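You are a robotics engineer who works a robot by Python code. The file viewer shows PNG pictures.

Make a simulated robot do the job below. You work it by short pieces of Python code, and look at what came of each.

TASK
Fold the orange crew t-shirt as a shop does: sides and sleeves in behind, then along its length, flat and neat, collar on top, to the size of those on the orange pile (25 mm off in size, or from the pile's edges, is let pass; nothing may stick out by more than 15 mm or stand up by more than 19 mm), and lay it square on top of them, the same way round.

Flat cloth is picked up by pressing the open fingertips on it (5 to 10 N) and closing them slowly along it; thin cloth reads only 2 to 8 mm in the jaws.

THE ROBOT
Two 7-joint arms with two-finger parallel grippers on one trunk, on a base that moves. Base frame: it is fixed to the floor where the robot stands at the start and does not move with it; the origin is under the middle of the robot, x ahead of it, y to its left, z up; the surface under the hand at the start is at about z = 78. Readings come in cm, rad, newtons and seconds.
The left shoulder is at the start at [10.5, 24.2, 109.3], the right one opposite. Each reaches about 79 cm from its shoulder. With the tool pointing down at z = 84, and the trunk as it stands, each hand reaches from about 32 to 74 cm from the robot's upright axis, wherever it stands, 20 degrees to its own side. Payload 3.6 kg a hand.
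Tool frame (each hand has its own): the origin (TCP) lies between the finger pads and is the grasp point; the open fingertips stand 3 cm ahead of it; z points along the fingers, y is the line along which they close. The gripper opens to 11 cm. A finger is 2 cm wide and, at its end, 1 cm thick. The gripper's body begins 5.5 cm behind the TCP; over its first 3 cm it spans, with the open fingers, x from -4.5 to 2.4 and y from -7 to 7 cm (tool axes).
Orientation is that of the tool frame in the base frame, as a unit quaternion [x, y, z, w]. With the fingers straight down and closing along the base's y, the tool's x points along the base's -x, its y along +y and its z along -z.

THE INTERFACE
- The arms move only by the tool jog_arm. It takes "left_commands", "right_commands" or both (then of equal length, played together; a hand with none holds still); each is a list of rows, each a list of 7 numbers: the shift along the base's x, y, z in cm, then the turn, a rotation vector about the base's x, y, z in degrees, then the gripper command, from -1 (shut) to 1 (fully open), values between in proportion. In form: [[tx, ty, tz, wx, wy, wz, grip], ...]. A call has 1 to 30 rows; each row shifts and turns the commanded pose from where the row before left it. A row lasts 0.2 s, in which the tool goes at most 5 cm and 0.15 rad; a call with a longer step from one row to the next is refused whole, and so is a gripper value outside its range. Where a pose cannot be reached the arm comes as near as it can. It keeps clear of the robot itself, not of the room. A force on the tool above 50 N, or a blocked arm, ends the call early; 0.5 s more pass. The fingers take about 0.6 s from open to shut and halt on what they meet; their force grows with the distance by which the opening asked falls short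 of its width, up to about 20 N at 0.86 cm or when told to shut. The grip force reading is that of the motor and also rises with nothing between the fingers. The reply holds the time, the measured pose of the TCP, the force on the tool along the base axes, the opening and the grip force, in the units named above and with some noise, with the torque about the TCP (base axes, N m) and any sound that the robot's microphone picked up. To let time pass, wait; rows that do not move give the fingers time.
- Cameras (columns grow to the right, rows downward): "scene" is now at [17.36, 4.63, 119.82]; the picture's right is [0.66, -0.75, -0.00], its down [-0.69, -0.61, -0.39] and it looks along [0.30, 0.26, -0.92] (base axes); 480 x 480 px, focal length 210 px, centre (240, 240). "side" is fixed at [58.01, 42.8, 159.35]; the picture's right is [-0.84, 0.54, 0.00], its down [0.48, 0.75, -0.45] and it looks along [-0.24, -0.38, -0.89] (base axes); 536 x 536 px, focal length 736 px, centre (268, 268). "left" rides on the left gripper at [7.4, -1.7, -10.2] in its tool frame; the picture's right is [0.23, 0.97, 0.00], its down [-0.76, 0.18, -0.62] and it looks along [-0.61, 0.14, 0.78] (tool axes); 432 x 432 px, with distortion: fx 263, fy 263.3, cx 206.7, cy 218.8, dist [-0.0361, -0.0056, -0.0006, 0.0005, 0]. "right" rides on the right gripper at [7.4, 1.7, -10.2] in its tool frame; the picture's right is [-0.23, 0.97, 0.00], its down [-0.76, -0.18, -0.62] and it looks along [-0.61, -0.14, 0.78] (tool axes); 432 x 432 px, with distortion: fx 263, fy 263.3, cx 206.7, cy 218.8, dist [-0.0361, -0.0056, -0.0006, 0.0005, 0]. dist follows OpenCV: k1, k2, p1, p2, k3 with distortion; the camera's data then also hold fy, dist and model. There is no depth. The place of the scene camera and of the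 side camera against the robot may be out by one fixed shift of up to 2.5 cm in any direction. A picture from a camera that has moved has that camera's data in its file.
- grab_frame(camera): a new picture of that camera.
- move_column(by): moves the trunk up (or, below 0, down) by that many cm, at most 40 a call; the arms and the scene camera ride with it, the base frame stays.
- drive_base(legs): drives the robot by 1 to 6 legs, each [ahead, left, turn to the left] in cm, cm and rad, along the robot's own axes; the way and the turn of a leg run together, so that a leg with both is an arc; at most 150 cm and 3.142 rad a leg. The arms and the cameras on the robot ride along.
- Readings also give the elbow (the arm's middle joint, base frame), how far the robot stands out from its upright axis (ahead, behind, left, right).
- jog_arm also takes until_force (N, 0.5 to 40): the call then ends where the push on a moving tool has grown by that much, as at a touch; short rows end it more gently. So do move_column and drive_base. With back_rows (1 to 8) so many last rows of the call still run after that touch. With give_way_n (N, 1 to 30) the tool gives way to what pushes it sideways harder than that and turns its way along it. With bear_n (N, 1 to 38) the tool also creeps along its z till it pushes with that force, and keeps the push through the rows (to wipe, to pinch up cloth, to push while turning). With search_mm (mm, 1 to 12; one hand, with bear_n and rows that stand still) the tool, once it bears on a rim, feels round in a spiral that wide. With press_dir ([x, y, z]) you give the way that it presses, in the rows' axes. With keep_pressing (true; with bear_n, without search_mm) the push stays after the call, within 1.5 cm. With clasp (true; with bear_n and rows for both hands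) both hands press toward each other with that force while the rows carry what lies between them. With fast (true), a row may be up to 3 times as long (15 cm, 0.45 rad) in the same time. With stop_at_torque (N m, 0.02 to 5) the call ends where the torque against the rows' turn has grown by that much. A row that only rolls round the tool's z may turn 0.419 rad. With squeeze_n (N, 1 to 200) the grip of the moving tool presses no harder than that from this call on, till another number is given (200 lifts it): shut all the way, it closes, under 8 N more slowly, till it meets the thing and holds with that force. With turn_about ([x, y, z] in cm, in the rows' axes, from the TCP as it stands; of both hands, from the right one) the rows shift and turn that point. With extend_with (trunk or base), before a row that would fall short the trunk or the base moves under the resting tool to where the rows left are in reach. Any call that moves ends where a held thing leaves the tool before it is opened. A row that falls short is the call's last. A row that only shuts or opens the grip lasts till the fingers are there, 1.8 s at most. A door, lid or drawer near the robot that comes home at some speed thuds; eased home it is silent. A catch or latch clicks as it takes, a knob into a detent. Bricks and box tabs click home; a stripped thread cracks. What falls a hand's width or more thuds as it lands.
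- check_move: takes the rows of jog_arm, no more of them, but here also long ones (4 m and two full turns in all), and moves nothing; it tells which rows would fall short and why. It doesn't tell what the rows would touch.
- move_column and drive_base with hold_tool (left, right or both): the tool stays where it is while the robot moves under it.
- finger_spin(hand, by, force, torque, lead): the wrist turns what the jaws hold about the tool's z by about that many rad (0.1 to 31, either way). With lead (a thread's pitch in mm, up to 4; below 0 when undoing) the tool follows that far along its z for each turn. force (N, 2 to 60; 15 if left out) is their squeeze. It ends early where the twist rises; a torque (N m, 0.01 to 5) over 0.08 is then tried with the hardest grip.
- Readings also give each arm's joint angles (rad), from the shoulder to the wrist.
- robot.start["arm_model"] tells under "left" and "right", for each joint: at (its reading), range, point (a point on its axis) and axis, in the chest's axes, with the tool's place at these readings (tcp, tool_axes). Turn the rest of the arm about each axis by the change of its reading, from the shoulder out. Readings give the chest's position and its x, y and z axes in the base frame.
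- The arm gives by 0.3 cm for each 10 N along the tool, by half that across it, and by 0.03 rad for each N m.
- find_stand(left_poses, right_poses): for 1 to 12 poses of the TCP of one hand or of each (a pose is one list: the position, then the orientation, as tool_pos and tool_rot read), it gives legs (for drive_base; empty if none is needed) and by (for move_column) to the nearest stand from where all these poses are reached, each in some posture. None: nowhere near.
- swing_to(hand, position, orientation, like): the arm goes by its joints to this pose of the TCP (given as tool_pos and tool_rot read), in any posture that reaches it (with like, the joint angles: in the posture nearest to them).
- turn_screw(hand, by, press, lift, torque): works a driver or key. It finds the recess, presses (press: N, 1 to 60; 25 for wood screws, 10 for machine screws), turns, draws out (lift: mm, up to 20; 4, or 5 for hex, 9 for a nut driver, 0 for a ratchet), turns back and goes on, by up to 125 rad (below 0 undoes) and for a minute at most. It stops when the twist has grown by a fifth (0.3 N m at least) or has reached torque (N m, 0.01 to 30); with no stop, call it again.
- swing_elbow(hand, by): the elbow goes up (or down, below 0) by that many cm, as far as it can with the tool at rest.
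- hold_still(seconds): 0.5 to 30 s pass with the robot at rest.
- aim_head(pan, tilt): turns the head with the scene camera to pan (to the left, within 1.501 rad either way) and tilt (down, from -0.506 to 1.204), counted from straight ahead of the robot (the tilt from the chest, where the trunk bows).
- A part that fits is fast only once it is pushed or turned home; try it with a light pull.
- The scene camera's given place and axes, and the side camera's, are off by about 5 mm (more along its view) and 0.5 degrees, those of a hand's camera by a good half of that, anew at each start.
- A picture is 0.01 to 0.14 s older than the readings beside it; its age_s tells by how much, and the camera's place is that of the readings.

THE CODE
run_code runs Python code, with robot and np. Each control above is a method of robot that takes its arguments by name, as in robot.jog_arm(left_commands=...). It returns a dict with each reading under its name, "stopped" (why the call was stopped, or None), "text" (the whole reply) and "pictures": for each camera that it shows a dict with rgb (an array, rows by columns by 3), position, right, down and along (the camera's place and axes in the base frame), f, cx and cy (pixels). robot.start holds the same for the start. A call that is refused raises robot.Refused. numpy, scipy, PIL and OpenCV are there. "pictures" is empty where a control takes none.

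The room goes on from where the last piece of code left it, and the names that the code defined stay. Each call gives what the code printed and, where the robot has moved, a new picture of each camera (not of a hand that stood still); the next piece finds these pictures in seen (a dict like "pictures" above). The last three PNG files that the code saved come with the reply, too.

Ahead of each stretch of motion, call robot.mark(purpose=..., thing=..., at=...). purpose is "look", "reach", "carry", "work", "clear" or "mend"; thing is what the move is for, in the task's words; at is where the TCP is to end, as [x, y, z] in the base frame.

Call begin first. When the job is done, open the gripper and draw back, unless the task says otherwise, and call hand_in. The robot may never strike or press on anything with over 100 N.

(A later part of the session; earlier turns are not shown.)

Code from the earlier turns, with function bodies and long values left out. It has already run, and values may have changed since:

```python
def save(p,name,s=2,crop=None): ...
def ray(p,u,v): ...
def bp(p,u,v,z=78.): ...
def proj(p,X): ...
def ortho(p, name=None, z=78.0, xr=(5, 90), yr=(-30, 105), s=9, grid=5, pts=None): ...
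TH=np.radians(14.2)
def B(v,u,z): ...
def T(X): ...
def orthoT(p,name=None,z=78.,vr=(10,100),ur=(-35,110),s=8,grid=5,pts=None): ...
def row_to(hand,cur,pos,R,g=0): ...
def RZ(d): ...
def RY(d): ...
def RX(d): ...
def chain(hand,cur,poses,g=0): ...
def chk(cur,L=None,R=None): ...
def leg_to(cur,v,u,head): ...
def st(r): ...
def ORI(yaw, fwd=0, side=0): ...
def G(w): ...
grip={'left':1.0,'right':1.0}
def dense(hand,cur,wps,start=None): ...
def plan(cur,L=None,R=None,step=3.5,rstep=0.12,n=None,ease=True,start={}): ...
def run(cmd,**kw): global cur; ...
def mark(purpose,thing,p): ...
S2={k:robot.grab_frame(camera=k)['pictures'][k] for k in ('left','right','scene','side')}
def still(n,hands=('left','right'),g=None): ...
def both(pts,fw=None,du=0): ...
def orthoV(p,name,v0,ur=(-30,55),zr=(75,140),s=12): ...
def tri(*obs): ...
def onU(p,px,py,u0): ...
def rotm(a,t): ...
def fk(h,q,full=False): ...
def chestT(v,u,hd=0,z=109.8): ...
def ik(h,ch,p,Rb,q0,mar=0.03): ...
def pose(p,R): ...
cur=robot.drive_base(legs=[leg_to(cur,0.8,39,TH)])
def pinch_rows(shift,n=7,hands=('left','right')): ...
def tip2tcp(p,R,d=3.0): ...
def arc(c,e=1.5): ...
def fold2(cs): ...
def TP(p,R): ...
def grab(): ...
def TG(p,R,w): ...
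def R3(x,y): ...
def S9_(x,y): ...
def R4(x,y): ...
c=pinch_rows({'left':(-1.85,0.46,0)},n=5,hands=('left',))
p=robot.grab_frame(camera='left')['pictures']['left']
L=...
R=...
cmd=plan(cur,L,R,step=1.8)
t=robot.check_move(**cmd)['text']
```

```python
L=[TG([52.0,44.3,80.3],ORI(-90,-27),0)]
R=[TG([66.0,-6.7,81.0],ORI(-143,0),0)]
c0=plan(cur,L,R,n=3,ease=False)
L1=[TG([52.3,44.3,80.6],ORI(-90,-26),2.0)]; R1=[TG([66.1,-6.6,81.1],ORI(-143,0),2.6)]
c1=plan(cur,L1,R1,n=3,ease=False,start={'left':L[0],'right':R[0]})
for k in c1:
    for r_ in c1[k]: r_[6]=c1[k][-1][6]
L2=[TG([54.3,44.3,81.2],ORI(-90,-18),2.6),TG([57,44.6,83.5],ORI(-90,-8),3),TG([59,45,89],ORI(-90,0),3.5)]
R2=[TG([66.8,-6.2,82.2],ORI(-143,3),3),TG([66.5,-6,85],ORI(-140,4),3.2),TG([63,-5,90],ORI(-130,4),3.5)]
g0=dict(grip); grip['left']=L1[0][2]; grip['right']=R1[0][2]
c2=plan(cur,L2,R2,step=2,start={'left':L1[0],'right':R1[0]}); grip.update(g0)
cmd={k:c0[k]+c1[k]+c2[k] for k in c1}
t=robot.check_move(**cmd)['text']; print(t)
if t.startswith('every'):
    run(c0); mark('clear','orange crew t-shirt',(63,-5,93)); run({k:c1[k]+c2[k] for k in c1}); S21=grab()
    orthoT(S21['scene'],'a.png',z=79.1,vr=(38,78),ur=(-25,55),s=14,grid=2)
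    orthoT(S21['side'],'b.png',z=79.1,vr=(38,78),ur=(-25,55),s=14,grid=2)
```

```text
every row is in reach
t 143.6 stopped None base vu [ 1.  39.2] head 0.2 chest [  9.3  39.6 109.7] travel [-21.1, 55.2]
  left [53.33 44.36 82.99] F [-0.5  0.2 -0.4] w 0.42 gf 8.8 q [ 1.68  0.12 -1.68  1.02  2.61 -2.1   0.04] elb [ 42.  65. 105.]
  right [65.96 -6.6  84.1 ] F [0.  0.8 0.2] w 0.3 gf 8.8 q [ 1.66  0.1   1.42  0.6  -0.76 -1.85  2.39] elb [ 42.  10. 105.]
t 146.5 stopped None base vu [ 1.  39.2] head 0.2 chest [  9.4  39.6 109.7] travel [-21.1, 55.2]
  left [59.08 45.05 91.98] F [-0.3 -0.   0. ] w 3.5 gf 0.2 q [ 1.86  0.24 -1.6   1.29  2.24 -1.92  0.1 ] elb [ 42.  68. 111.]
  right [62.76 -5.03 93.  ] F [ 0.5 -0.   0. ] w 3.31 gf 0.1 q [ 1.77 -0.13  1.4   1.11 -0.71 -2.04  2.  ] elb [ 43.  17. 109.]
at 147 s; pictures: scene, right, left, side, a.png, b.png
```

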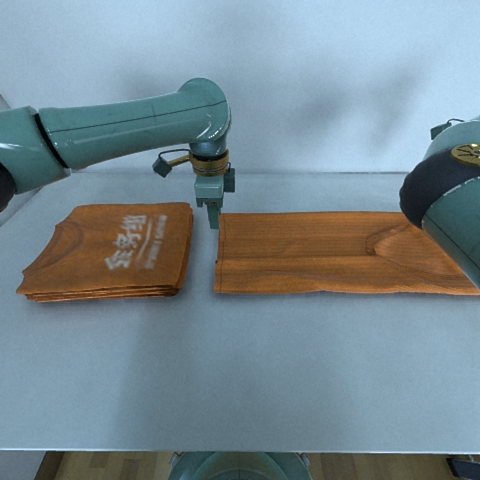

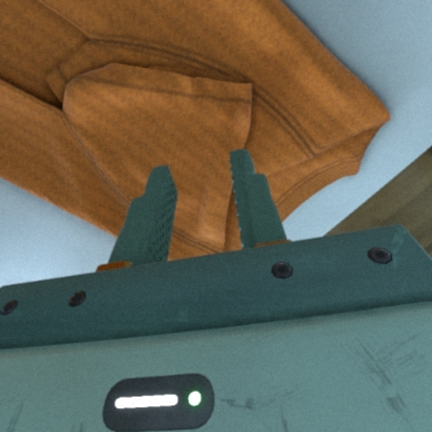

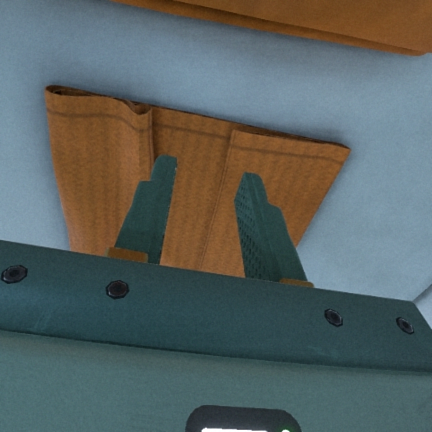

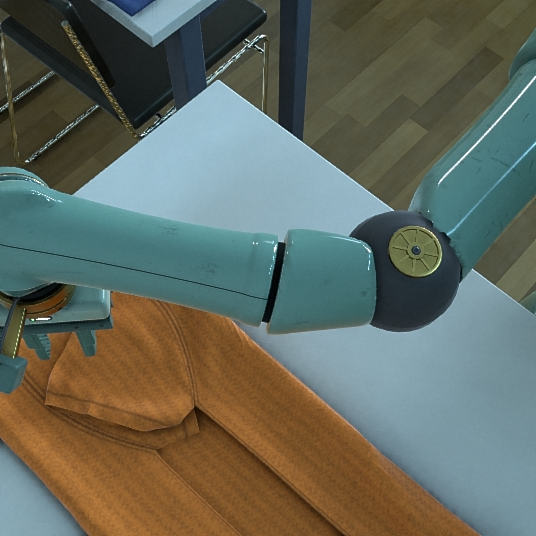

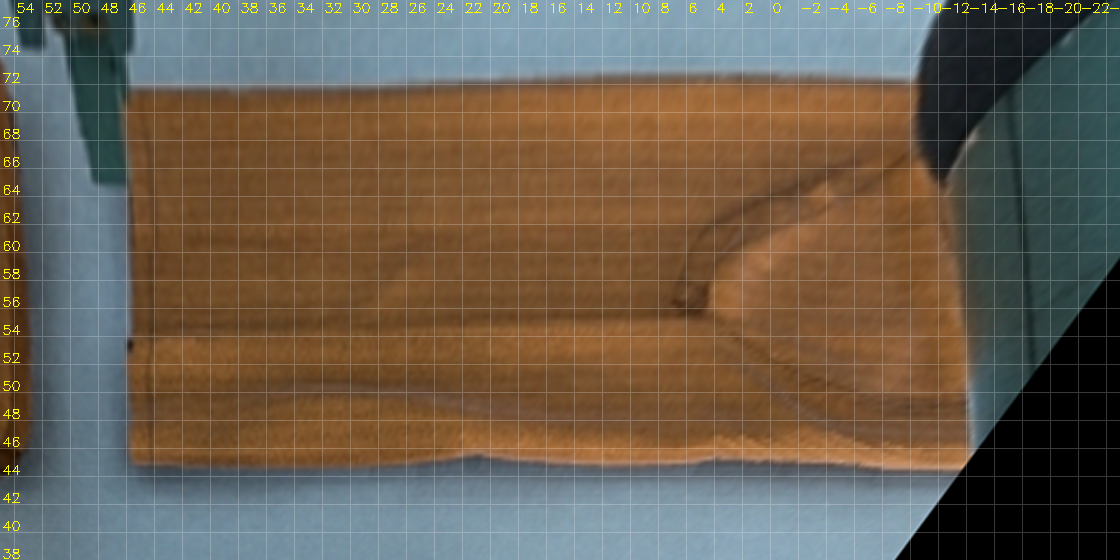

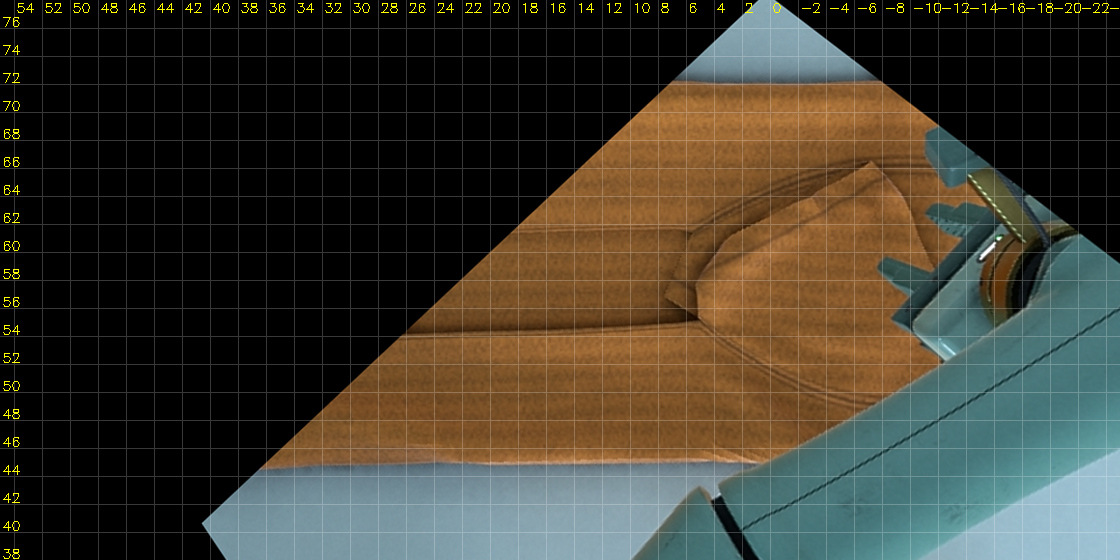

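```python
save(S21['right'],'a.png',3,(0,0,432,260))
def segd(a,b,c,d):
    s=np.linspace(0,1,12)[:,None]; A=a+(b-a)*s; C=c+(d-c)*s
    return np.linalg.norm(A[:,None]-C[None],axis=-1).min()
def caps(h,ch,q):
    a,R,pts,axs=fk(h,q,True); W=lambda x: ch[0]+ch[1]@x
    t=lambda l: W(a+R@np.array(l,float))
    return [(W(pts[1]),W(pts[3]),5.5),(W(pts[3]),W(pts[5]),5),(W(pts[5]),t([0,0,-10]),4.5),(t([-1,-5,-7.5]),t([-1,5,-7.5]),3.8),(t([7.4,0,-11]),t([7.4,0,-11]),3.5),(t([0,0,-5]),t([0,0,2]),2)],W(pts[3])
def both_ik(ch,pl,Rl,pr_,Rr,ql,qr):
    ql,el=ik('left',ch,pl,Rl,ql); qr,er=ik('right',ch,pr_,Rr,qr)
    cl,ell=caps('left',ch,ql); cr,elr=caps('right',ch,qr)
    d=min(segd(a,b,c,e)-r1-r2 for a,b,r1 in cl for c,e,r2 in cr)
    return ql,qr,'errL %.1f errR %.1f q4 %.2f %.2f q5 %.2f %.2f q7 %.2f %.2f gap %.1f elbL %s elbR %s'%(el,er,ql[3],qr[3],ql[4],qr[4],ql[6],qr[6],d,ell.round(0),elr.round(0))
qL0=np.array([1.7,0.4,-1.5,1.2,2.0,-1.8,1.2]); qR0=qL0.copy()
def hemposes(u,z,fl=15,fr=5,s=0):
    Rl=ORI(0,fl,s); Rr=ORI(0,fr,s)
    return tip2tcp([70,u,z],Rl),Rl,tip2tcp([49,u,z],Rr),Rr
for ub,phi in ((36,-20),(40,-20),(44,-20),(40,-30),(45,-30),(39.5,0),(39.5,-10)):
    print('stand',ub,phi); ch=chestT(0.8,ub,phi); ql,qr=qL0,qR0
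    for u,z in ((44,78.8),(35,91),(24,100),(16,103)):
        ql,qr,s=both_ik(ch,*hemposes(u,z),ql,qr); print('  ',u,z,s)
```

```text
stand 36 -20
   44 78.8 errL 0.0 errR 3.5 q4 1.50 1.19 q5 1.65 1.71 q7 1.54 1.73 gap 4.4 elbL [ 47.  67. 104.] elbR [ 32.  14. 101.]
   35 91 errL 0.0 errR 0.0 q4 1.38 1.28 q5 1.93 2.15 q7 1.72 1.82 gap 2.9 elbL [ 50.  60. 110.] elbR [ 33.  10. 111.]
   24 100 errL 0.0 errR 0.0 q4 0.90 1.45 q5 2.09 2.41 q7 1.71 1.79 gap 2.9 elbL [ 48.  47. 115.] elbR [ 31.   0. 116.]
   16 103 errL 1.3 errR 0.0 q4 0.19 1.49 q5 2.05 2.50 q7 1.41 1.70 gap 0.4 elbL [ 42.  35. 117.] elbR [ 29.  -5. 117.]
stand 40 -20
   44 78.8 errL 0.0 errR 0.9 q4 1.44 1.13 q5 1.66 1.78 q7 1.59 1.72 gap 3.3 elbL [ 48.  68. 104.] elbR [ 32.  18. 102.]
   35 91 errL 0.0 errR 0.0 q4 1.27 1.39 q5 1.93 2.16 q7 1.73 1.82 gap 2.9 elbL [ 50.  60. 110.] elbR [ 33.  10. 110.]
   24 100 errL 0.0 errR 0.0 q4 0.62 1.51 q5 2.04 2.41 q7 1.62 1.75 gap 2.8 elbL [ 46.  46. 115.] elbR [ 30.   1. 116.]
   16 103 errL 3.1 errR 0.0 q4 0.19 1.51 q5 1.96 2.50 q7 1.41 1.64 gap 0.6 elbL [ 41.  38. 117.] elbR [ 27.  -3. 117.]
stand 44 -20
   44 78.8 errL 0.0 errR 0.0 q4 1.35 1.20 q5 1.66 1.87 q7 1.63 1.70 gap 2.9 elbL [ 49.  68. 104.] elbR [ 33.  19. 104.]
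   35 91 errL 0.0 errR 0.0 q4 1.13 1.48 q5 1.92 2.18 q7 1.73 1.74 gap 2.9 elbL [ 50.  60. 110.] elbR [ 32.  10. 112.]
   24 100 errL 0.8 errR 0.0 q4 0.19 1.54 q5 1.98 2.42 q7 1.40 1.63 gap 1.0 elbL [ 42.  43. 115.] elbR [ 28.   2. 117.]
   16 103 errL 5.1 errR 0.0 q4 0.19 1.51 q5 1.83 2.50 q7 1.42 1.51 gap -0.6 elbL [ 40.  41. 116.] elbR [ 25.  -2. 118.]
stand 40 -30
   44 78.8 errL 0.0 errR 5.7 q4 1.64 1.26 q5 1.65 1.64 q7 1.66 1.59 gap 6.0 elbL [ 50.  69. 105.] elbR [ 28.  13. 101.]
   35 91 errL 0.0 errR 0.3 q4 1.52 1.14 q5 1.95 2.19 q7 1.85 1.57 gap 3.1 elbL [ 53.  61. 111.] elbR [ 29.  12. 112.]
   24 100 errL 0.0 errR 0.0 q4 1.08 1.25 q5 2.13 2.41 q7 1.87 1.51 gap 2.9 elbL [ 52.  49. 116.] elbR [ 26.   4. 118.]
   16 103 errL 0.0 errR 0.0 q4 0.30 1.26 q5 2.09 2.48 q7 1.56 1.42 gap 1.4 elbL [ 45.  36. 117.] elbR [ 24.  -0. 119.]
stand 45 -30
   44 78.8 errL 0.0 errR 2.7 q4 1.56 1.19 q5 1.65 1.73 q7 1.73 1.57 gap 4.5 elbL [ 51.  70. 105.] elbR [ 28.  18. 102.]
   35 91 errL 0.0 errR 0.0 q4 1.39 1.24 q5 1.95 2.13 q7 1.87 1.61 gap 2.9 elbL [ 53.  62. 111.] elbR [ 28.  13. 110.]
   24 100 errL 0.0 errR 0.0 q4 0.80 1.30 q5 2.07 2.37 q7 1.78 1.53 gap 2.9 elbL [ 50.  48. 115.] elbR [ 25.   6. 115.]
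   16 103 errL 2.4 errR 0.0 q4 0.19 1.25 q5 1.97 2.45 q7 1.49 1.41 gap 1.2 elbL [ 43.  39. 117.] elbR [ 23.   2. 116.]
stand 39.5 0
   44 78.8 errL 0.0 errR 0.0 q4 0.79 1.55 q5 1.70 1.88 q7 1.25 2.03 gap 0.7 elbL [ 42.  62. 104.] elbR [ 42.  16. 105.]
   35 91 errL 0.3 errR 0.0 q4 0.25 1.83 q5 1.94 2.20 q7 1.14 2.04 gap -1.2 elbL [ 39.  50. 111.] elbR [ 41.   7. 114.]
   24 100 errL 5.8 errR 0.0 q4 0.50 1.92 q5 1.99 2.48 q7 1.35 1.92 gap -1.2 elbL [ 38.  50. 115.] elbR [ 35.  -2. 118.]
   16 103 errL 10.5 errR 0.0 q4 0.62 1.92 q5 1.94 2.60 q7 1.41 1.80 gap -1.2 elbL [ 38.  50. 116.] elbR [ 31.  -7. 118.]
stand 39.5 -10
   44 78.8 errL 0.0 errR 0.0 q4 1.18 1.31 q5 1.67 1.89 q7 1.46 1.87 gap 2.9 elbL [ 46.  66. 104.] elbR [ 37.  17. 104.]
   35 91 errL 0.0 errR 0.0 q4 0.95 1.61 q5 1.90 2.19 q7 1.55 1.91 gap 2.9 elbL [ 46.  57. 110.] elbR [ 37.   8. 113.]
   24 100 errL 2.0 errR 0.0 q4 0.20 1.72 q5 2.01 2.45 q7 1.30 1.81 gap 0.5 elbL [ 40.  43. 115.] elbR [ 33.  -1. 118.]
   16 103 errL 6.3 errR 0.0 q4 0.36 1.73 q5 2.01 2.54 q7 1.40 1.70 gap -1.2 elbL [ 39.  43. 116.] elbR [ 29.  -6. 119.]
at 147 s; pictures: a.png
```

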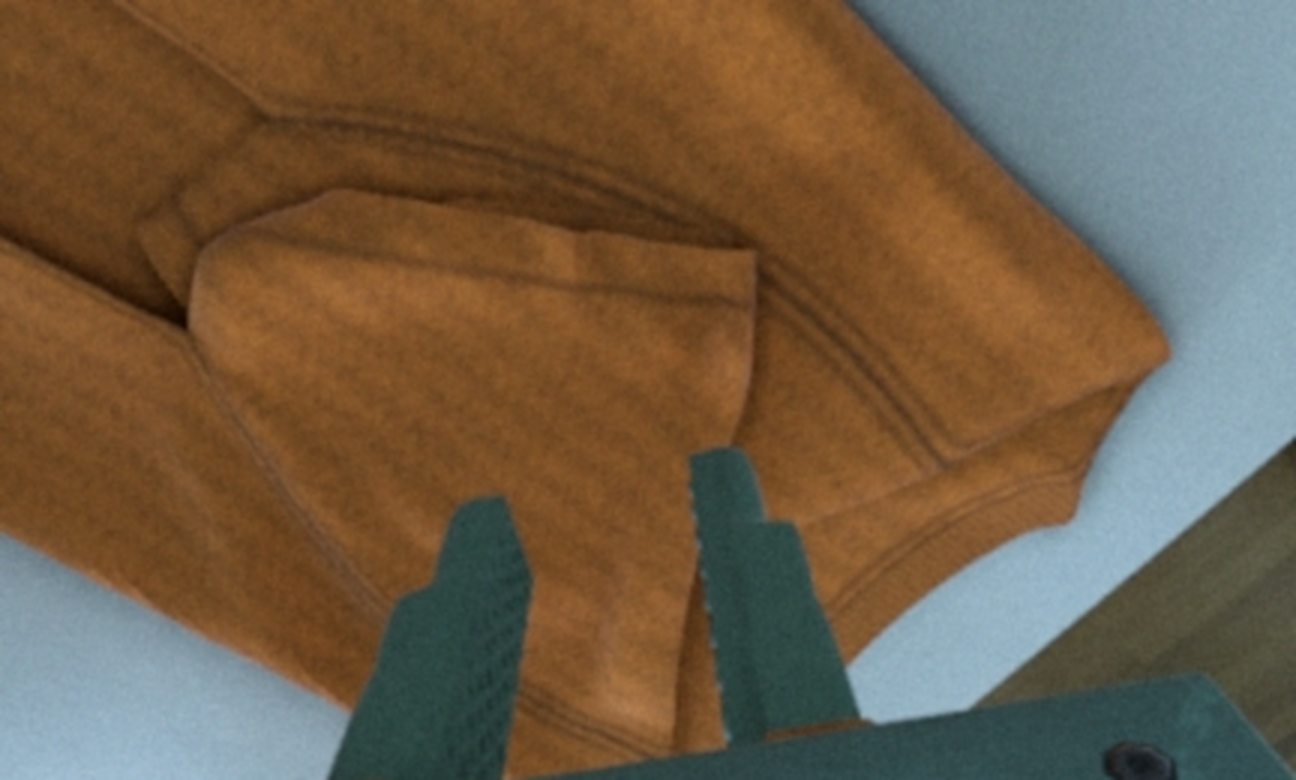

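```python
def poses2(u,z,fn=10,ff=20,s=0,vn=51,vf=68.3):
    Rl=ORI(0,fn,s); Rr=ORI(180,ff,s)
    return tip2tcp([vn,u,z],Rl),Rl,tip2tcp([vf,u,z],Rr),Rr
qL0=np.array([1.7,0.4,-1.5,1.2,2.0,-1.8,1.7]); qR0=np.array([1.7,0.4,-1.5,1.2,2.0,-1.8,-1.4])
for phi,fn,ff,zc in ((10,15,15,109.8),(18,15,15,109.8),(25,15,15,109.8),(18,20,20,109.8)):
    print('phi',phi,fn,ff,zc); ch=chestT(0.8,0,phi,zc)
    for z in (79,105,111):
        ql,qr=qL0,qR0
        for u in (-6,-2,8,18,24):
            ql,qr,s=both_ik(ch,*poses2(u,z,fn,ff),ql,qr); print('  ',u,z,s)
orthoT(S2['scene'],'a.png',z=2,vr=(-15,40),ur=(-65,50),s=10)
```

```text
phi 10 15 15 109.8
   -6 79 errL 0.0 errR 0.0 q4 1.34 1.32 q5 1.67 1.65 q7 1.94 -1.61 gap 3.8 elbL [ 37.  22. 103.] elbR [ 45. -29. 104.]
   -2 79 errL 0.0 errR 0.0 q4 1.47 1.23 q5 1.66 1.66 q7 1.95 -1.59 gap 4.0 elbL [ 37.  26. 103.] elbR [ 46. -25. 103.]
   8 79 errL 0.0 errR 0.0 q4 1.73 0.86 q5 1.64 1.65 q7 1.89 -1.62 gap 3.7 elbL [ 36.  35. 104.] elbR [ 45. -15. 104.]
   18 79 errL 0.0 errR 2.0 q4 1.87 0.30 q5 1.61 1.65 q7 1.71 -1.84 gap 2.0 elbL [ 32.  43. 104.] elbR [ 40.  -3. 104.]
   24 79 errL 0.0 errR 5.3 q4 1.90 0.41 q5 1.61 1.57 q7 1.56 -1.75 gap 3.5 elbL [ 29.  47. 104.] elbR [ 40.  -3. 104.]
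   -6 105 errL 0.0 errR 0.0 q4 1.21 1.19 q5 2.34 2.23 q7 1.95 -1.48 gap 0.8 elbL [ 35.  21. 121.] elbR [ 45. -27. 117.]
   -2 105 errL 0.0 errR 0.0 q4 1.36 1.09 q5 2.35 2.22 q7 1.97 -1.47 gap 1.2 elbL [ 36.  25. 121.] elbR [ 45. -24. 118.]
   8 105 errL 0.0 errR 0.0 q4 1.62 0.64 q5 2.36 2.17 q7 1.93 -1.57 gap 0.4 elbL [ 35.  34. 120.] elbR [ 43. -12. 118.]
   18 105 errL 0.0 errR 3.1 q4 1.75 0.27 q5 2.37 2.14 q7 1.82 -1.74 gap 0.1 elbL [ 31.  42. 119.] elbR [ 39.  -4. 118.]
   24 105 errL 0.0 errR 6.1 q4 1.78 0.39 q5 2.38 2.06 q7 1.71 -1.69 gap 1.5 elbL [ 29.  46. 117.] elbR [ 39.  -4. 118.]
   -6 111 errL 0.0 errR 0.0 q4 1.05 1.02 q5 2.49 2.36 q7 1.91 -1.50 gap -1.0 elbL [ 34.  19. 124.] elbR [ 44. -25. 121.]
   -2 111 errL 0.0 errR 0.0 q4 1.21 0.91 q5 2.50 2.34 q7 1.93 -1.50 gap -0.8 elbL [ 34.  23. 124.] elbR [ 44. -21. 121.]
   8 111 errL 0.0 errR 0.3 q4 1.48 0.19 q5 2.52 2.30 q7 1.92 -1.78 gap -3.1 elbL [ 33.  33. 124.] elbR [ 40.  -7. 121.]
   18 111 errL 0.0 errR 4.4 q4 1.62 0.24 q5 2.54 2.22 q7 1.82 -1.75 gap -1.1 elbL [ 31.  41. 122.] elbR [ 38.  -4. 120.]
   24 111 errL 0.0 errR 7.3 q4 1.65 0.36 q5 2.55 2.15 q7 1.73 -1.70 gap 0.5 elbL [ 29.  45. 121.] elbR [ 38.  -4. 120.]
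phi 18 15 15 109.8
   -6 79 errL 0.6 errR 0.0 q4 1.18 1.52 q5 1.57 1.65 q7 1.79 -1.52 gap 5.3 elbL [ 33.  21. 101.] elbR [ 47. -30. 104.]
   -2 79 errL 0.0 errR 0.0 q4 1.28 1.44 q5 1.60 1.65 q7 1.80 -1.48 gap 5.0 elbL [ 33.  24. 101.] elbR [ 48. -27. 104.]
   8 79 errL 0.0 errR 0.0 q4 1.55 1.16 q5 1.61 1.66 q7 1.76 -1.45 gap 5.2 elbL [ 32.  34. 101.] elbR [ 49. -17. 103.]
   18 79 errL 0.0 errR 0.0 q4 1.70 0.57 q5 1.60 1.65 q7 1.61 -1.64 gap 3.6 elbL [ 29.  42. 101.] elbR [ 45.  -4. 104.]
   24 79 errL 0.0 errR 2.2 q4 1.73 0.19 q5 1.61 1.63 q7 1.48 -1.81 gap 2.4 elbL [ 26.  46. 101.] elbR [ 40.   2. 105.]
   -6 105 errL 1.0 errR 0.0 q4 1.08 1.40 q5 2.39 2.28 q7 1.71 -1.38 gap 2.6 elbL [ 31.  20. 123.] elbR [ 47. -29. 117.]
   -2 105 errL 0.0 errR 0.0 q4 1.15 1.32 q5 2.42 2.27 q7 1.71 -1.35 gap 2.3 elbL [ 31.  23. 123.] elbR [ 48. -25. 118.]
   8 105 errL 0.0 errR 0.0 q4 1.44 1.02 q5 2.38 2.23 q7 1.68 -1.36 gap 2.5 elbL [ 30.  33. 124.] elbR [ 48. -16. 118.]
   18 105 errL 0.0 errR 0.5 q4 1.59 0.19 q5 2.36 2.17 q7 1.58 -1.70 gap -0.5 elbL [ 28.  41. 122.] elbR [ 41.  -0. 118.]
   24 105 errL 0.0 errR 3.3 q4 1.62 0.19 q5 2.35 2.19 q7 1.48 -1.71 gap 0.4 elbL [ 25.  44. 121.] elbR [ 40.   1. 118.]
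   -6 111 errL 1.6 errR 0.0 q4 0.98 1.25 q5 2.55 2.42 q7 1.64 -1.38 gap 1.8 elbL [ 29.  20. 126.] elbR [ 46. -27. 121.]
   -2 111 errL 0.0 errR 0.0 q4 0.98 1.17 q5 2.60 2.41 q7 1.63 -1.37 gap 0.8 elbL [ 29.  21. 126.] elbR [ 47. -24. 121.]
   8 111 errL 0.0 errR 0.0 q4 1.30 0.82 q5 2.55 2.36 q7 1.61 -1.41 gap 0.6 elbL [ 28.  31. 127.] elbR [ 46. -13. 122.]
   18 111 errL 0.0 errR 1.9 q4 1.45 0.19 q5 2.52 2.29 q7 1.52 -1.69 gap -1.6 elbL [ 26.  39. 126.] elbR [ 40.  -1. 121.]
   24 111 errL 0.0 errR 4.6 q4 1.49 0.19 q5 2.51 2.26 q7 1.44 -1.70 gap -0.5 elbL [ 25.  43. 125.] elbR [ 39.   1. 120.]
phi 25 15 15 109.8
   -6 79 errL 4.0 errR 0.0 q4 1.26 1.66 q5 1.47 1.64 q7 1.69 -1.48 gap 8.3 elbL [ 30.  25. 100.] elbR [ 48. -31. 104.]
   -2 79 errL 1.4 errR 0.0 q4 1.21 1.60 q5 1.54 1.65 q7 1.68 -1.42 gap 7.1 elbL [ 30.  25. 101.] elbR [ 50. -28. 104.]
   8 79 errL 0.0 errR 0.0 q4 1.39 1.36 q5 1.60 1.66 q7 1.64 -1.35 gap 5.9 elbL [ 29.  32. 101.] elbR [ 51. -18. 104.]
   18 79 errL 0.0 errR 0.0 q4 1.54 0.95 q5 1.60 1.66 q7 1.50 -1.42 gap 5.4 elbL [ 27.  40. 101.] elbR [ 49.  -8. 104.]
   24 79 errL 0.0 errR 0.0 q4 1.58 0.36 q5 1.61 1.66 q7 1.38 -1.68 gap 3.3 elbL [ 24.  44. 101.] elbR [ 44.   2. 104.]
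   -6 105 errL 4.2 errR 0.0 q4 1.18 1.55 q5 2.33 2.32 q7 1.60 -1.30 gap 5.6 elbL [ 28.  24. 124.] elbR [ 48. -29. 117.]
   -2 105 errL 1.7 errR 0.0 q4 1.11 1.48 q5 2.38 2.31 q7 1.59 -1.26 gap 4.2 elbL [ 28.  24. 123.] elbR [ 49. -26. 117.]
   8 105 errL 0.0 errR 0.0 q4 1.27 1.24 q5 2.40 2.28 q7 1.54 -1.24 gap 3.6 elbL [ 27.  31. 124.] elbR [ 50. -17. 118.]
   18 105 errL 0.0 errR 0.0 q4 1.43 0.76 q5 2.37 2.21 q7 1.45 -1.36 gap 2.6 elbL [ 25.  39. 123.] elbR [ 48.  -6. 118.]
   24 105 errL 0.0 errR 1.1 q4 1.46 0.19 q5 2.35 2.16 q7 1.36 -1.64 gap 0.3 elbL [ 23.  42. 122.] elbR [ 42.   3. 118.]
   -6 111 errL 4.6 errR 0.0 q4 1.08 1.41 q5 2.50 2.47 q7 1.53 -1.30 gap 5.1 elbL [ 25.  23. 127.] elbR [ 48. -28. 121.]
   -2 111 errL 2.3 errR 0.0 q4 1.01 1.34 q5 2.54 2.46 q7 1.52 -1.27 gap 3.6 elbL [ 26.  23. 127.] elbR [ 48. -25. 121.]
   8 111 errL 0.0 errR 0.0 q4 1.11 1.07 q5 2.58 2.42 q7 1.47 -1.27 gap 2.2 elbL [ 26.  29. 127.] elbR [ 49. -15. 122.]
   18 111 errL 0.0 errR 0.0 q4 1.28 0.42 q5 2.54 2.34 q7 1.38 -1.49 gap -0.4 elbL [ 24.  37. 126.] elbR [ 44.  -2. 122.]
   24 111 errL 0.0 errR 2.5 q4 1.32 0.19 q5 2.52 2.30 q7 1.31 -1.63 gap -0.7 elbL [ 22.  41. 126.] elbR [ 41.   3. 121.]
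phi 18 20 20 109.8
   -6 79 errL 0.1 errR 0.0 q4 1.23 1.60 q5 1.46 1.53 q7 1.85 -1.46 gap 5.2 elbL [ 33.  21. 100.] elbR [ 47. -31. 104.]
   -2 79 errL 0.0 errR 0.0 q4 1.37 1.53 q5 1.48 1.53 q7 1.87 -1.41 gap 5.5 elbL [ 33.  25. 100.] elbR [ 48. -28. 103.]
   8 79 errL 0.0 errR 0.0 q4 1.63 1.26 q5 1.49 1.55 q7 1.82 -1.37 gap 5.7 elbL [ 32.  34. 100.] elbR [ 49. -18. 103.]
   18 79 errL 0.0 errR 0.0 q4 1.78 0.75 q5 1.48 1.54 q7 1.65 -1.51 gap 4.8 elbL [ 28.  42. 100.] elbR [ 46.  -6. 103.]
   24 79 errL 0.0 errR 1.3 q4 1.81 0.22 q5 1.48 1.56 q7 1.51 -1.76 gap 2.7 elbL [ 25.  46. 100.] elbR [ 40.   2. 104.]
   -6 105 errL 0.3 errR 0.0 q4 1.13 1.50 q5 2.31 2.18 q7 1.76 -1.35 gap 2.0 elbL [ 30.  20. 123.] elbR [ 47. -30. 117.]
   -2 105 errL 0.0 errR 0.0 q4 1.26 1.43 q5 2.30 2.17 q7 1.76 -1.32 gap 2.3 elbL [ 31.  24. 124.] elbR [ 48. -26. 117.]
   8 105 errL 0.0 errR 0.0 q4 1.54 1.14 q5 2.27 2.13 q7 1.73 -1.31 gap 2.7 elbL [ 30.  33. 124.] elbR [ 48. -17. 118.]
   18 105 errL 0.0 errR 0.0 q4 1.68 0.53 q5 2.25 2.06 q7 1.61 -1.52 gap 0.9 elbL [ 27.  42. 122.] elbR [ 44.  -4. 118.]
   24 105 errL 0.0 errR 2.3 q4 1.72 0.20 q5 2.24 2.02 q7 1.50 -1.70 gap 0.0 elbL [ 25.  46. 121.] elbR [ 39.   2. 117.]
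   -6 111 errL 0.9 errR 0.0 q4 1.02 1.37 q5 2.47 2.32 q7 1.67 -1.36 gap 1.3 elbL [ 28.  20. 127.] elbR [ 46. -28. 120.]
   -2 111 errL 0.0 errR 0.0 q4 1.11 1.29 q5 2.49 2.31 q7 1.67 -1.33 gap 1.0 elbL [ 29.  22. 127.] elbR [ 47. -25. 121.]
   8 111 errL 0.0 errR 0.0 q4 1.40 0.98 q5 2.44 2.26 q7 1.64 -1.35 gap 1.2 elbL [ 28.  32. 127.] elbR [ 46. -15. 122.]
   18 111 errL 0.0 errR 0.8 q4 1.55 0.19 q5 2.41 2.20 q7 1.54 -1.69 gap -1.8 elbL [ 26.  40. 126.] elbR [ 40.  -1. 121.]
   24 111 errL 0.0 errR 3.6 q4 1.59 0.19 q5 2.41 2.21 q7 1.45 -1.70 gap -0.9 elbL [ 24.  44. 125.] elbR [ 39.   1. 120.]
at 147 s; pictures: a.png
```

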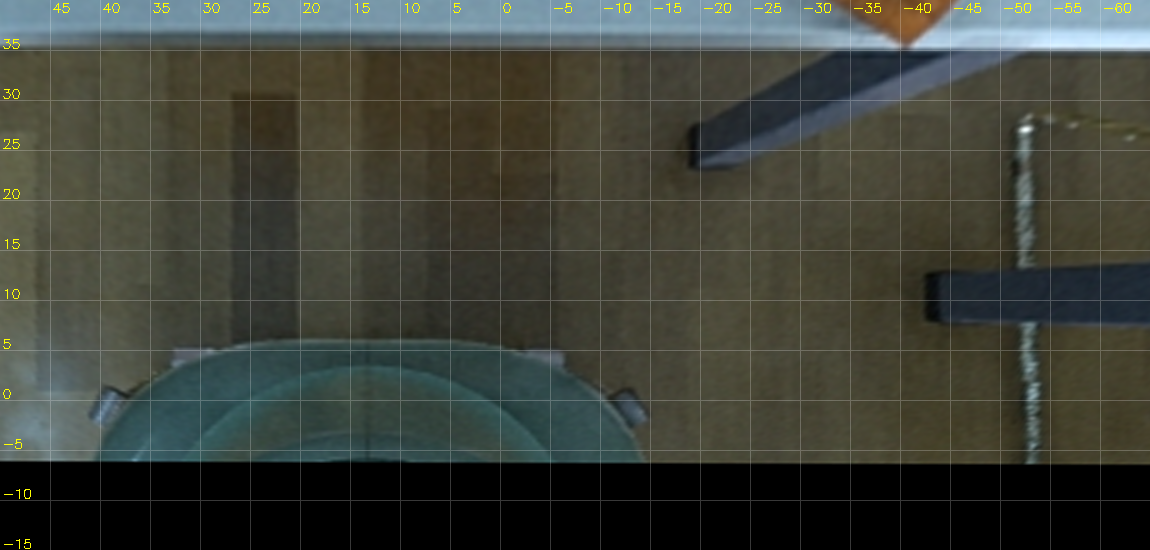

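```python
ch=chestT(0.8,30,15)
pl,Rl,pr_,Rr=poses2(44,85,16,16)
ql,qr,s=both_ik(ch,pl,Rl,pr_,Rr,qL0,qR0); print(s,ql.round(2),qr.round(2))
q0=np.array(cur['right_joint angles'])
for s_ in np.linspace(0,1,9):
    q=q0+(qr-q0)*s_; a,R,pts,axs=fk('right',q,True); print((ch[0]+ch[1]@a).round(0),(ch[0]+ch[1]@pts[3]).round(0),(ch[0]+ch[1]@pts[5]).round(0),(ch[1]@R[:,2]).round(2))
pr,ps_=S21['right'],S21['side']
off=bp(pr,*R3(265,117),79.3)-bp(ps_,157,450,79.3); print(T(off))
sd=dict(ps_); sd['position']=np.array(ps_['position'])+off
for nm,a,b in (('sleeve tip',R3(755,252),(45,405)),('armpit F',R3(190,345),(197,404)),('hem bend',R3(338,190),(147,431)),('N lower corner',R3(138,222),(199,435))):
    print(nm,tri((pr,*a),(sd,*b)))
save(ps_,'b.png',6,(30,340,230,470))
```

```text
errL 0.0 errR 0.0 q4 1.78 0.84 q5 1.76 1.78 q7 1.79 -1.52 gap 4.5 elbL [ 32.  70. 106.] elbR [ 46.  20. 107.] [ 1.7   0.3  -1.54  1.78  1.76 -1.8   1.79] [ 1.75  0.01 -1.56  0.84  1.78 -1.69 -1.52]
[72.  3. 93.] [ 47.  19. 109.] [ 70.   2. 112.] [ 0.07  0.02 -1.  ]
[ 78.   4. 104.] [ 47.  18. 110.] [ 70.   5. 121.] [ 0.41 -0.06 -0.91]
[ 81.  10. 114.] [ 47.  19. 110.] [ 69.  11. 128.] [ 0.66 -0.05 -0.75]
[ 82.  20. 120.] [ 47.  19. 111.] [ 67.  19. 132.] [ 0.79  0.04 -0.62]
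[ 80.  30. 121.] [ 47.  19. 111.] [ 65.  27. 132.] [ 0.81  0.16 -0.57]
[ 77.  40. 117.] [ 46.  20. 110.] [ 63.  35. 129.] [ 0.74  0.25 -0.62]
[ 74.  46. 108.] [ 46.  20. 110.] [ 62.  41. 123.] [ 0.61  0.26 -0.75]
[70. 47. 98.] [ 46.  20. 109.] [ 62.  44. 115.] [ 0.45  0.16 -0.88]
[67. 44. 88.] [ 46.  20. 107.] [ 62.  44. 106.] [ 0.28  0.   -0.96]
[1.83976513 0.26388414 0.        ]
sleeve tip (array([68.34, -5.85, 81.37]), array([0.07, 0.07]))
armpit F (array([56.72,  5.53, 79.37]), array([0.02, 0.02]))
hem bend (array([62.71,  3.73, 79.27]), array([0.12, 0.12]))
N lower corner (array([58.9 ,  8.04, 78.86]), array([0.06, 0.06]))
at 147 s; pictures: b.png
```

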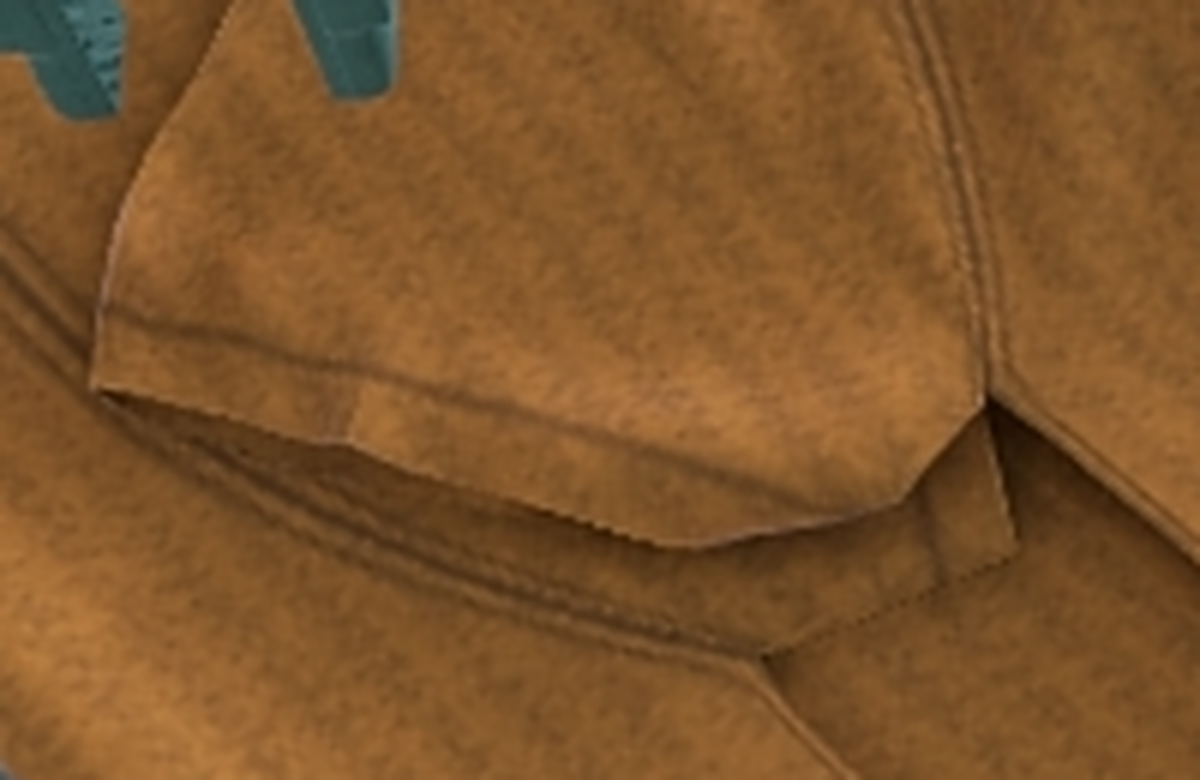

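```python
mark('reach','orange crew t-shirt, hem',(50.5,44,86))
cur=robot.drive_base(legs=[leg_to(cur,0.6,30,TH+np.radians(15))]); st(cur)
FW=16
cmd=plan(cur,L=[TG([50.5,44,85],ORI(0,FW),5.5)],step=3,rstep=0.14); t=robot.check_move(**cmd)['text']; print(t)
if t.startswith('every'): run(cmd)
S22=grab(); orthoT(S22['scene'],'a.png',z=79.1,vr=(38,78),ur=(-25,55),s=14,grid=2)
```

```text
t 147.8 stopped None base vu [ 0.6 30.4] head 15.4 chest [  8.6  32.7 109.7] travel [-21.0, 55.3]
  left [55.2  50.96 91.97] F [-0.2  0.   0.2] w 3.5 gf 0.0 q [ 1.86  0.24 -1.6   1.29  2.24 -1.92  0.1 ] elb [ 33.  69. 111.]
  right [71.86  3.61 93.01] F [ 0.   0.1 -0.3] w 3.31 gf 0.1 q [ 1.77 -0.13  1.4   1.11 -0.71 -2.04  2.  ] elb [ 47.  19. 109.]
every row is in reach
t 151.0 stopped None base vu [ 0.6 30.4] head 15.4 chest [  8.7  32.7 109.7] travel [-21.0, 55.3]
  left [49.66 43.98 87.88] F [-0.1  0.1  0.1] w 5.62 gf 0.1 q [ 1.96  0.25 -1.83  1.78  1.81 -1.48  1.74] elb [ 32.  69. 113.]
  right [71.84  3.57 93.01] F [0.1 0.6 0.4] w 3.31 gf 0.0 q [ 1.77 -0.13  1.4   1.11 -0.71 -2.04  2.  ] elb [ 47.  19. 109.]
at 151 s; pictures: scene, right, left, side, a.png
```

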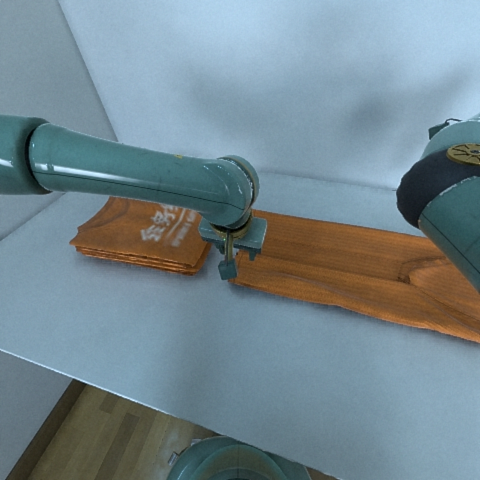

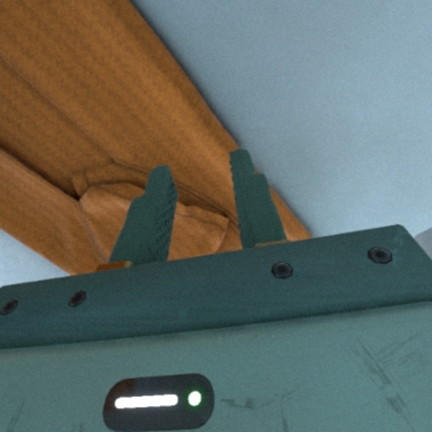

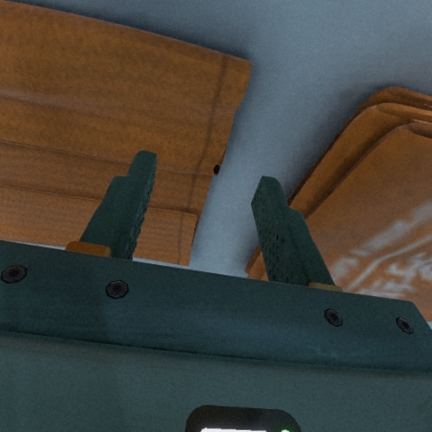

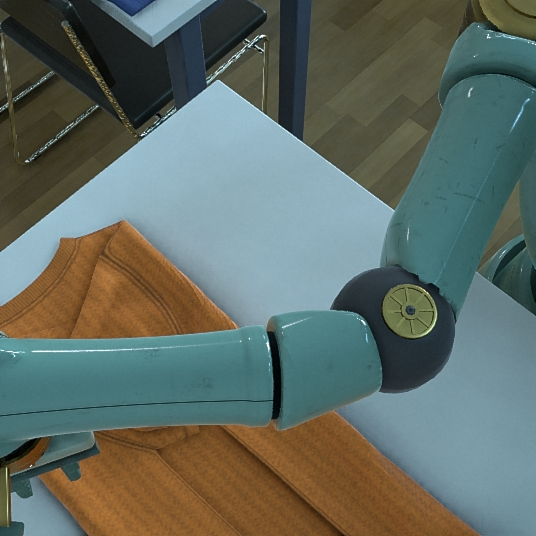

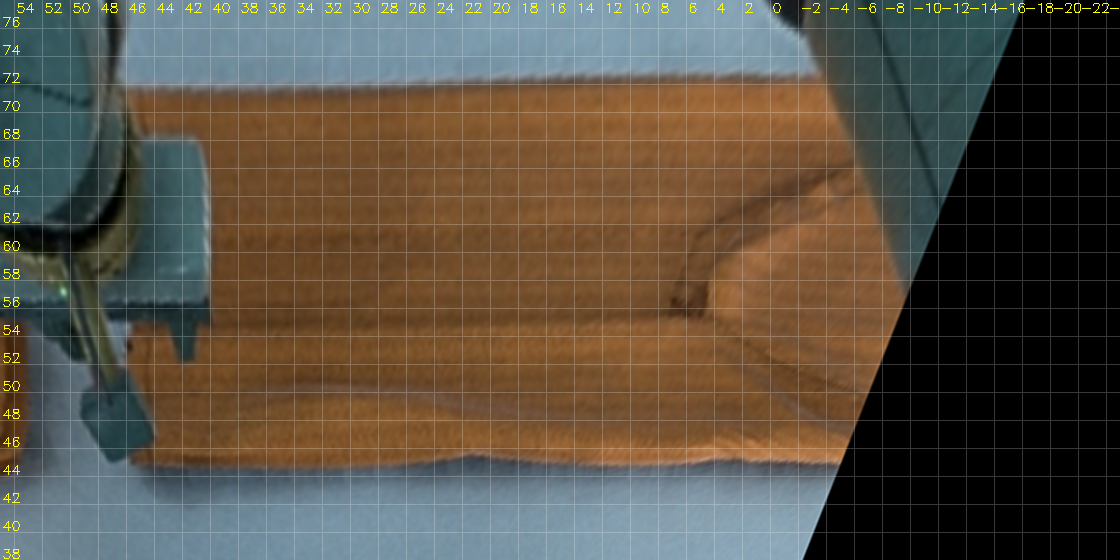

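```python
Rr=ORI(180,FW); tgt=tip2tcp([68.5,41,87],Rr)
ch=chestT(0.6,30.4,15.4); qr,e=ik('right',ch,tgt,Rr,qr); print(qr.round(2),e)
mark('reach','orange crew t-shirt, hem',tgt)
try:
    cur=robot.swing_to(hand='right',position=[float(x) for x in B(*tgt)],orientation=[float(x) for x in Rr.as_quat()],like=[float(x) for x in qr]); st(cur)
except robot.Refused as e: print('refused',e)
```

```text
[ 1.78  0.16 -1.56  1.02  1.82 -1.74 -1.46] 7.240938979282881e-05
t 155.5 stopped None base vu [ 0.6 30.4] head 15.4 chest [  8.6  32.7 109.7] travel [-21.0, 55.3]
  left [49.65 44.01 87.9 ] F [0.  0.1 0.3] w 5.62 gf 0.0 q [ 1.96  0.25 -1.83  1.78  1.81 -1.48  1.74] elb [ 32.  69. 113.]
  right [67.71 40.95 89.91] F [0.  0.5 0.3] w 3.31 gf 0.0 q [ 1.76  0.16 -1.51  1.02  1.8  -1.77 -1.45] elb [ 47.  16. 108.]
at 156 s; pictures: scene, right, side
```

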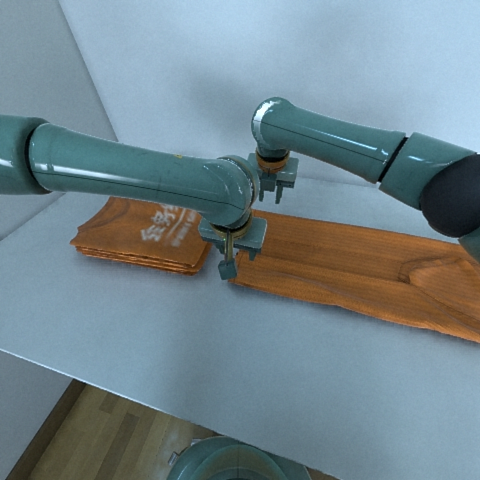

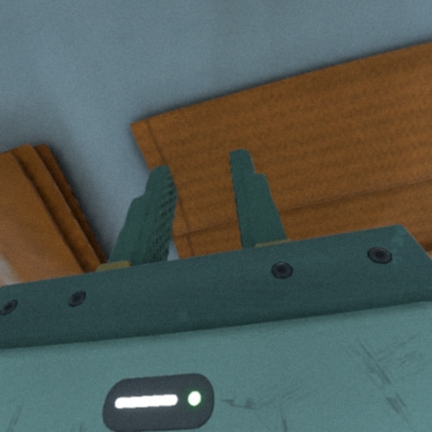

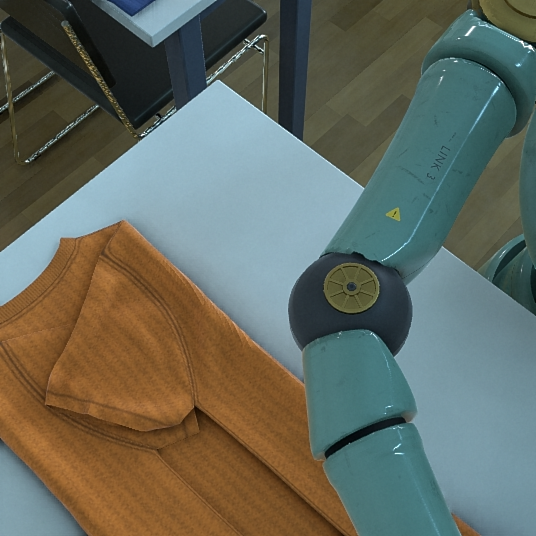

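```python
S23=grab()
orthoT(S23['left'],'a.png',z=79.0,vr=(42,76),ur=(34,60),s=28,grid=1)
orthoT(S23['right'],'b.png',z=79.0,vr=(52,78),ur=(32,58),s=28,grid=1)
orthoT(S23['side'],'c.png',z=79.0,vr=(40,76),ur=(-28,20),s=20,grid=2)
```

```text
at 156 s; pictures: a.png, b.png, c.png
```

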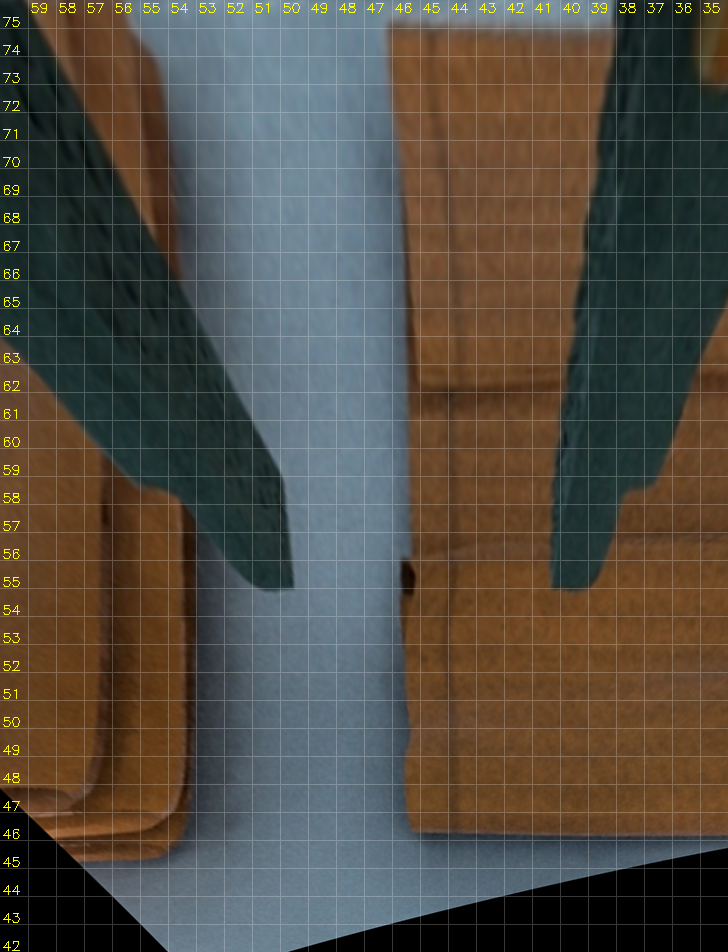

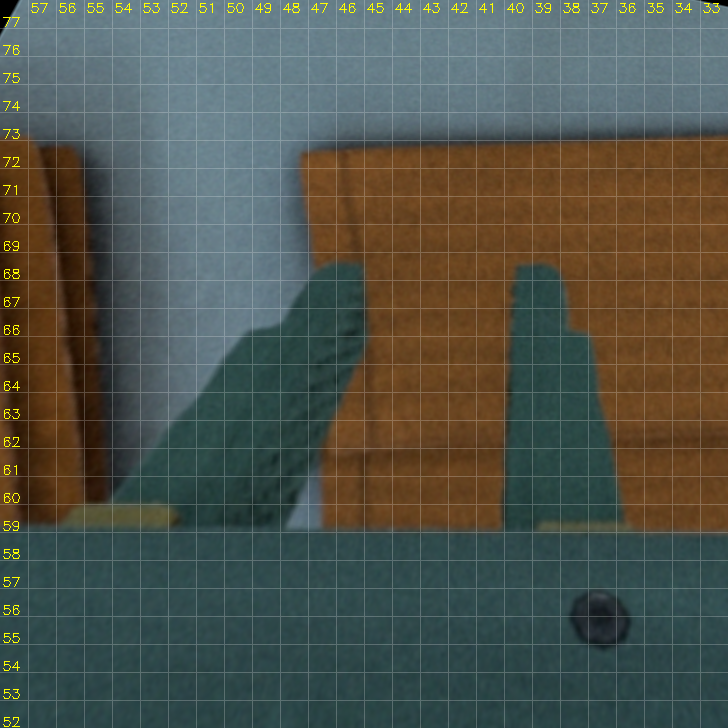

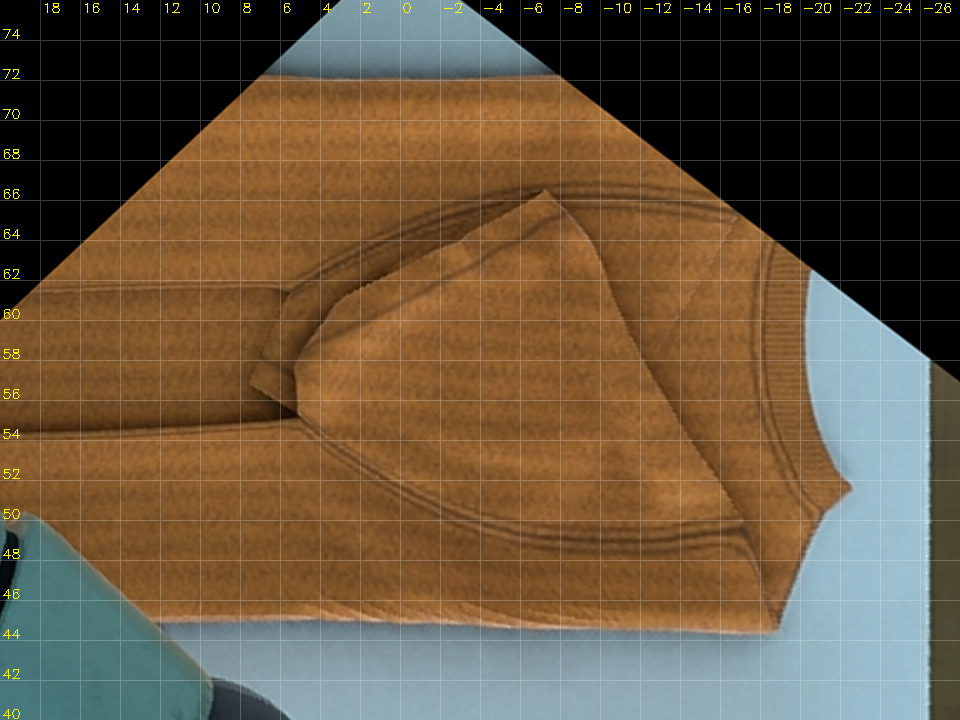

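```python
mark('reach','orange crew t-shirt, hem',(50.3,42.2,82))
L=[TG([50.8,42.3,82],ORI(0,11),4.9),TG([50.8,42.2,79.5],ORI(0,10),4.9)]
R=[TG([67.8,42.8,82.5],ORI(180,11),4.9),TG([67.7,43.0,79.5],ORI(180,10),4.9)]
cmd=plan(cur,L,R,step=2.2); t=robot.check_move(**cmd)['text']; print(t)
if t.startswith('every'):
    run(cmd,squeeze_n=10)
    run(still(6),bear_n=7.5); print(T(cur['left_ft_torque']),T(cur['right_ft_torque']))
```

```text
every row is in reach
t 157.5 stopped None base vu [ 0.6 30.4] head 15.4 chest [  8.6  32.7 109.7] travel [-21.0, 55.3]
  left [50.23 42.23 82.4 ] F [-0.1  0.1  0.2] w 4.9 gf 0.1 q [ 1.83  0.16 -1.86  1.61  1.82 -1.45  1.66] elb [ 34.  67. 109.]
  right [67.16 43.02 82.36] F [0.  0.1 0.6] w 4.86 gf 0.1 q [ 1.63  0.01 -1.49  0.74  1.75 -1.68 -1.62] elb [ 46.  20. 104.]
t 158.8 stopped None base vu [ 0.6 30.4] head 15.4 chest [  8.5  32.7 109.8] travel [-21.0, 55.3]
  left [50.36 42.16 81.89] F [-0.8  0.8  8.5] w 4.9 gf 0.0 q [ 1.82  0.15 -1.86  1.6   1.81 -1.44  1.65] elb [ 34.  67. 109.]
  right [67.25 42.99 81.89] F [-0.4  0.   6.8] w 4.9 gf 0.0 q [ 1.62  0.   -1.48  0.72  1.74 -1.66 -1.64] elb [ 46.  21. 104.]
[0.13829326 0.01658231 0.01      ] [0.0682147  0.10652115 0.01      ]
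at 159 s; pictures: scene, right, left, side
```

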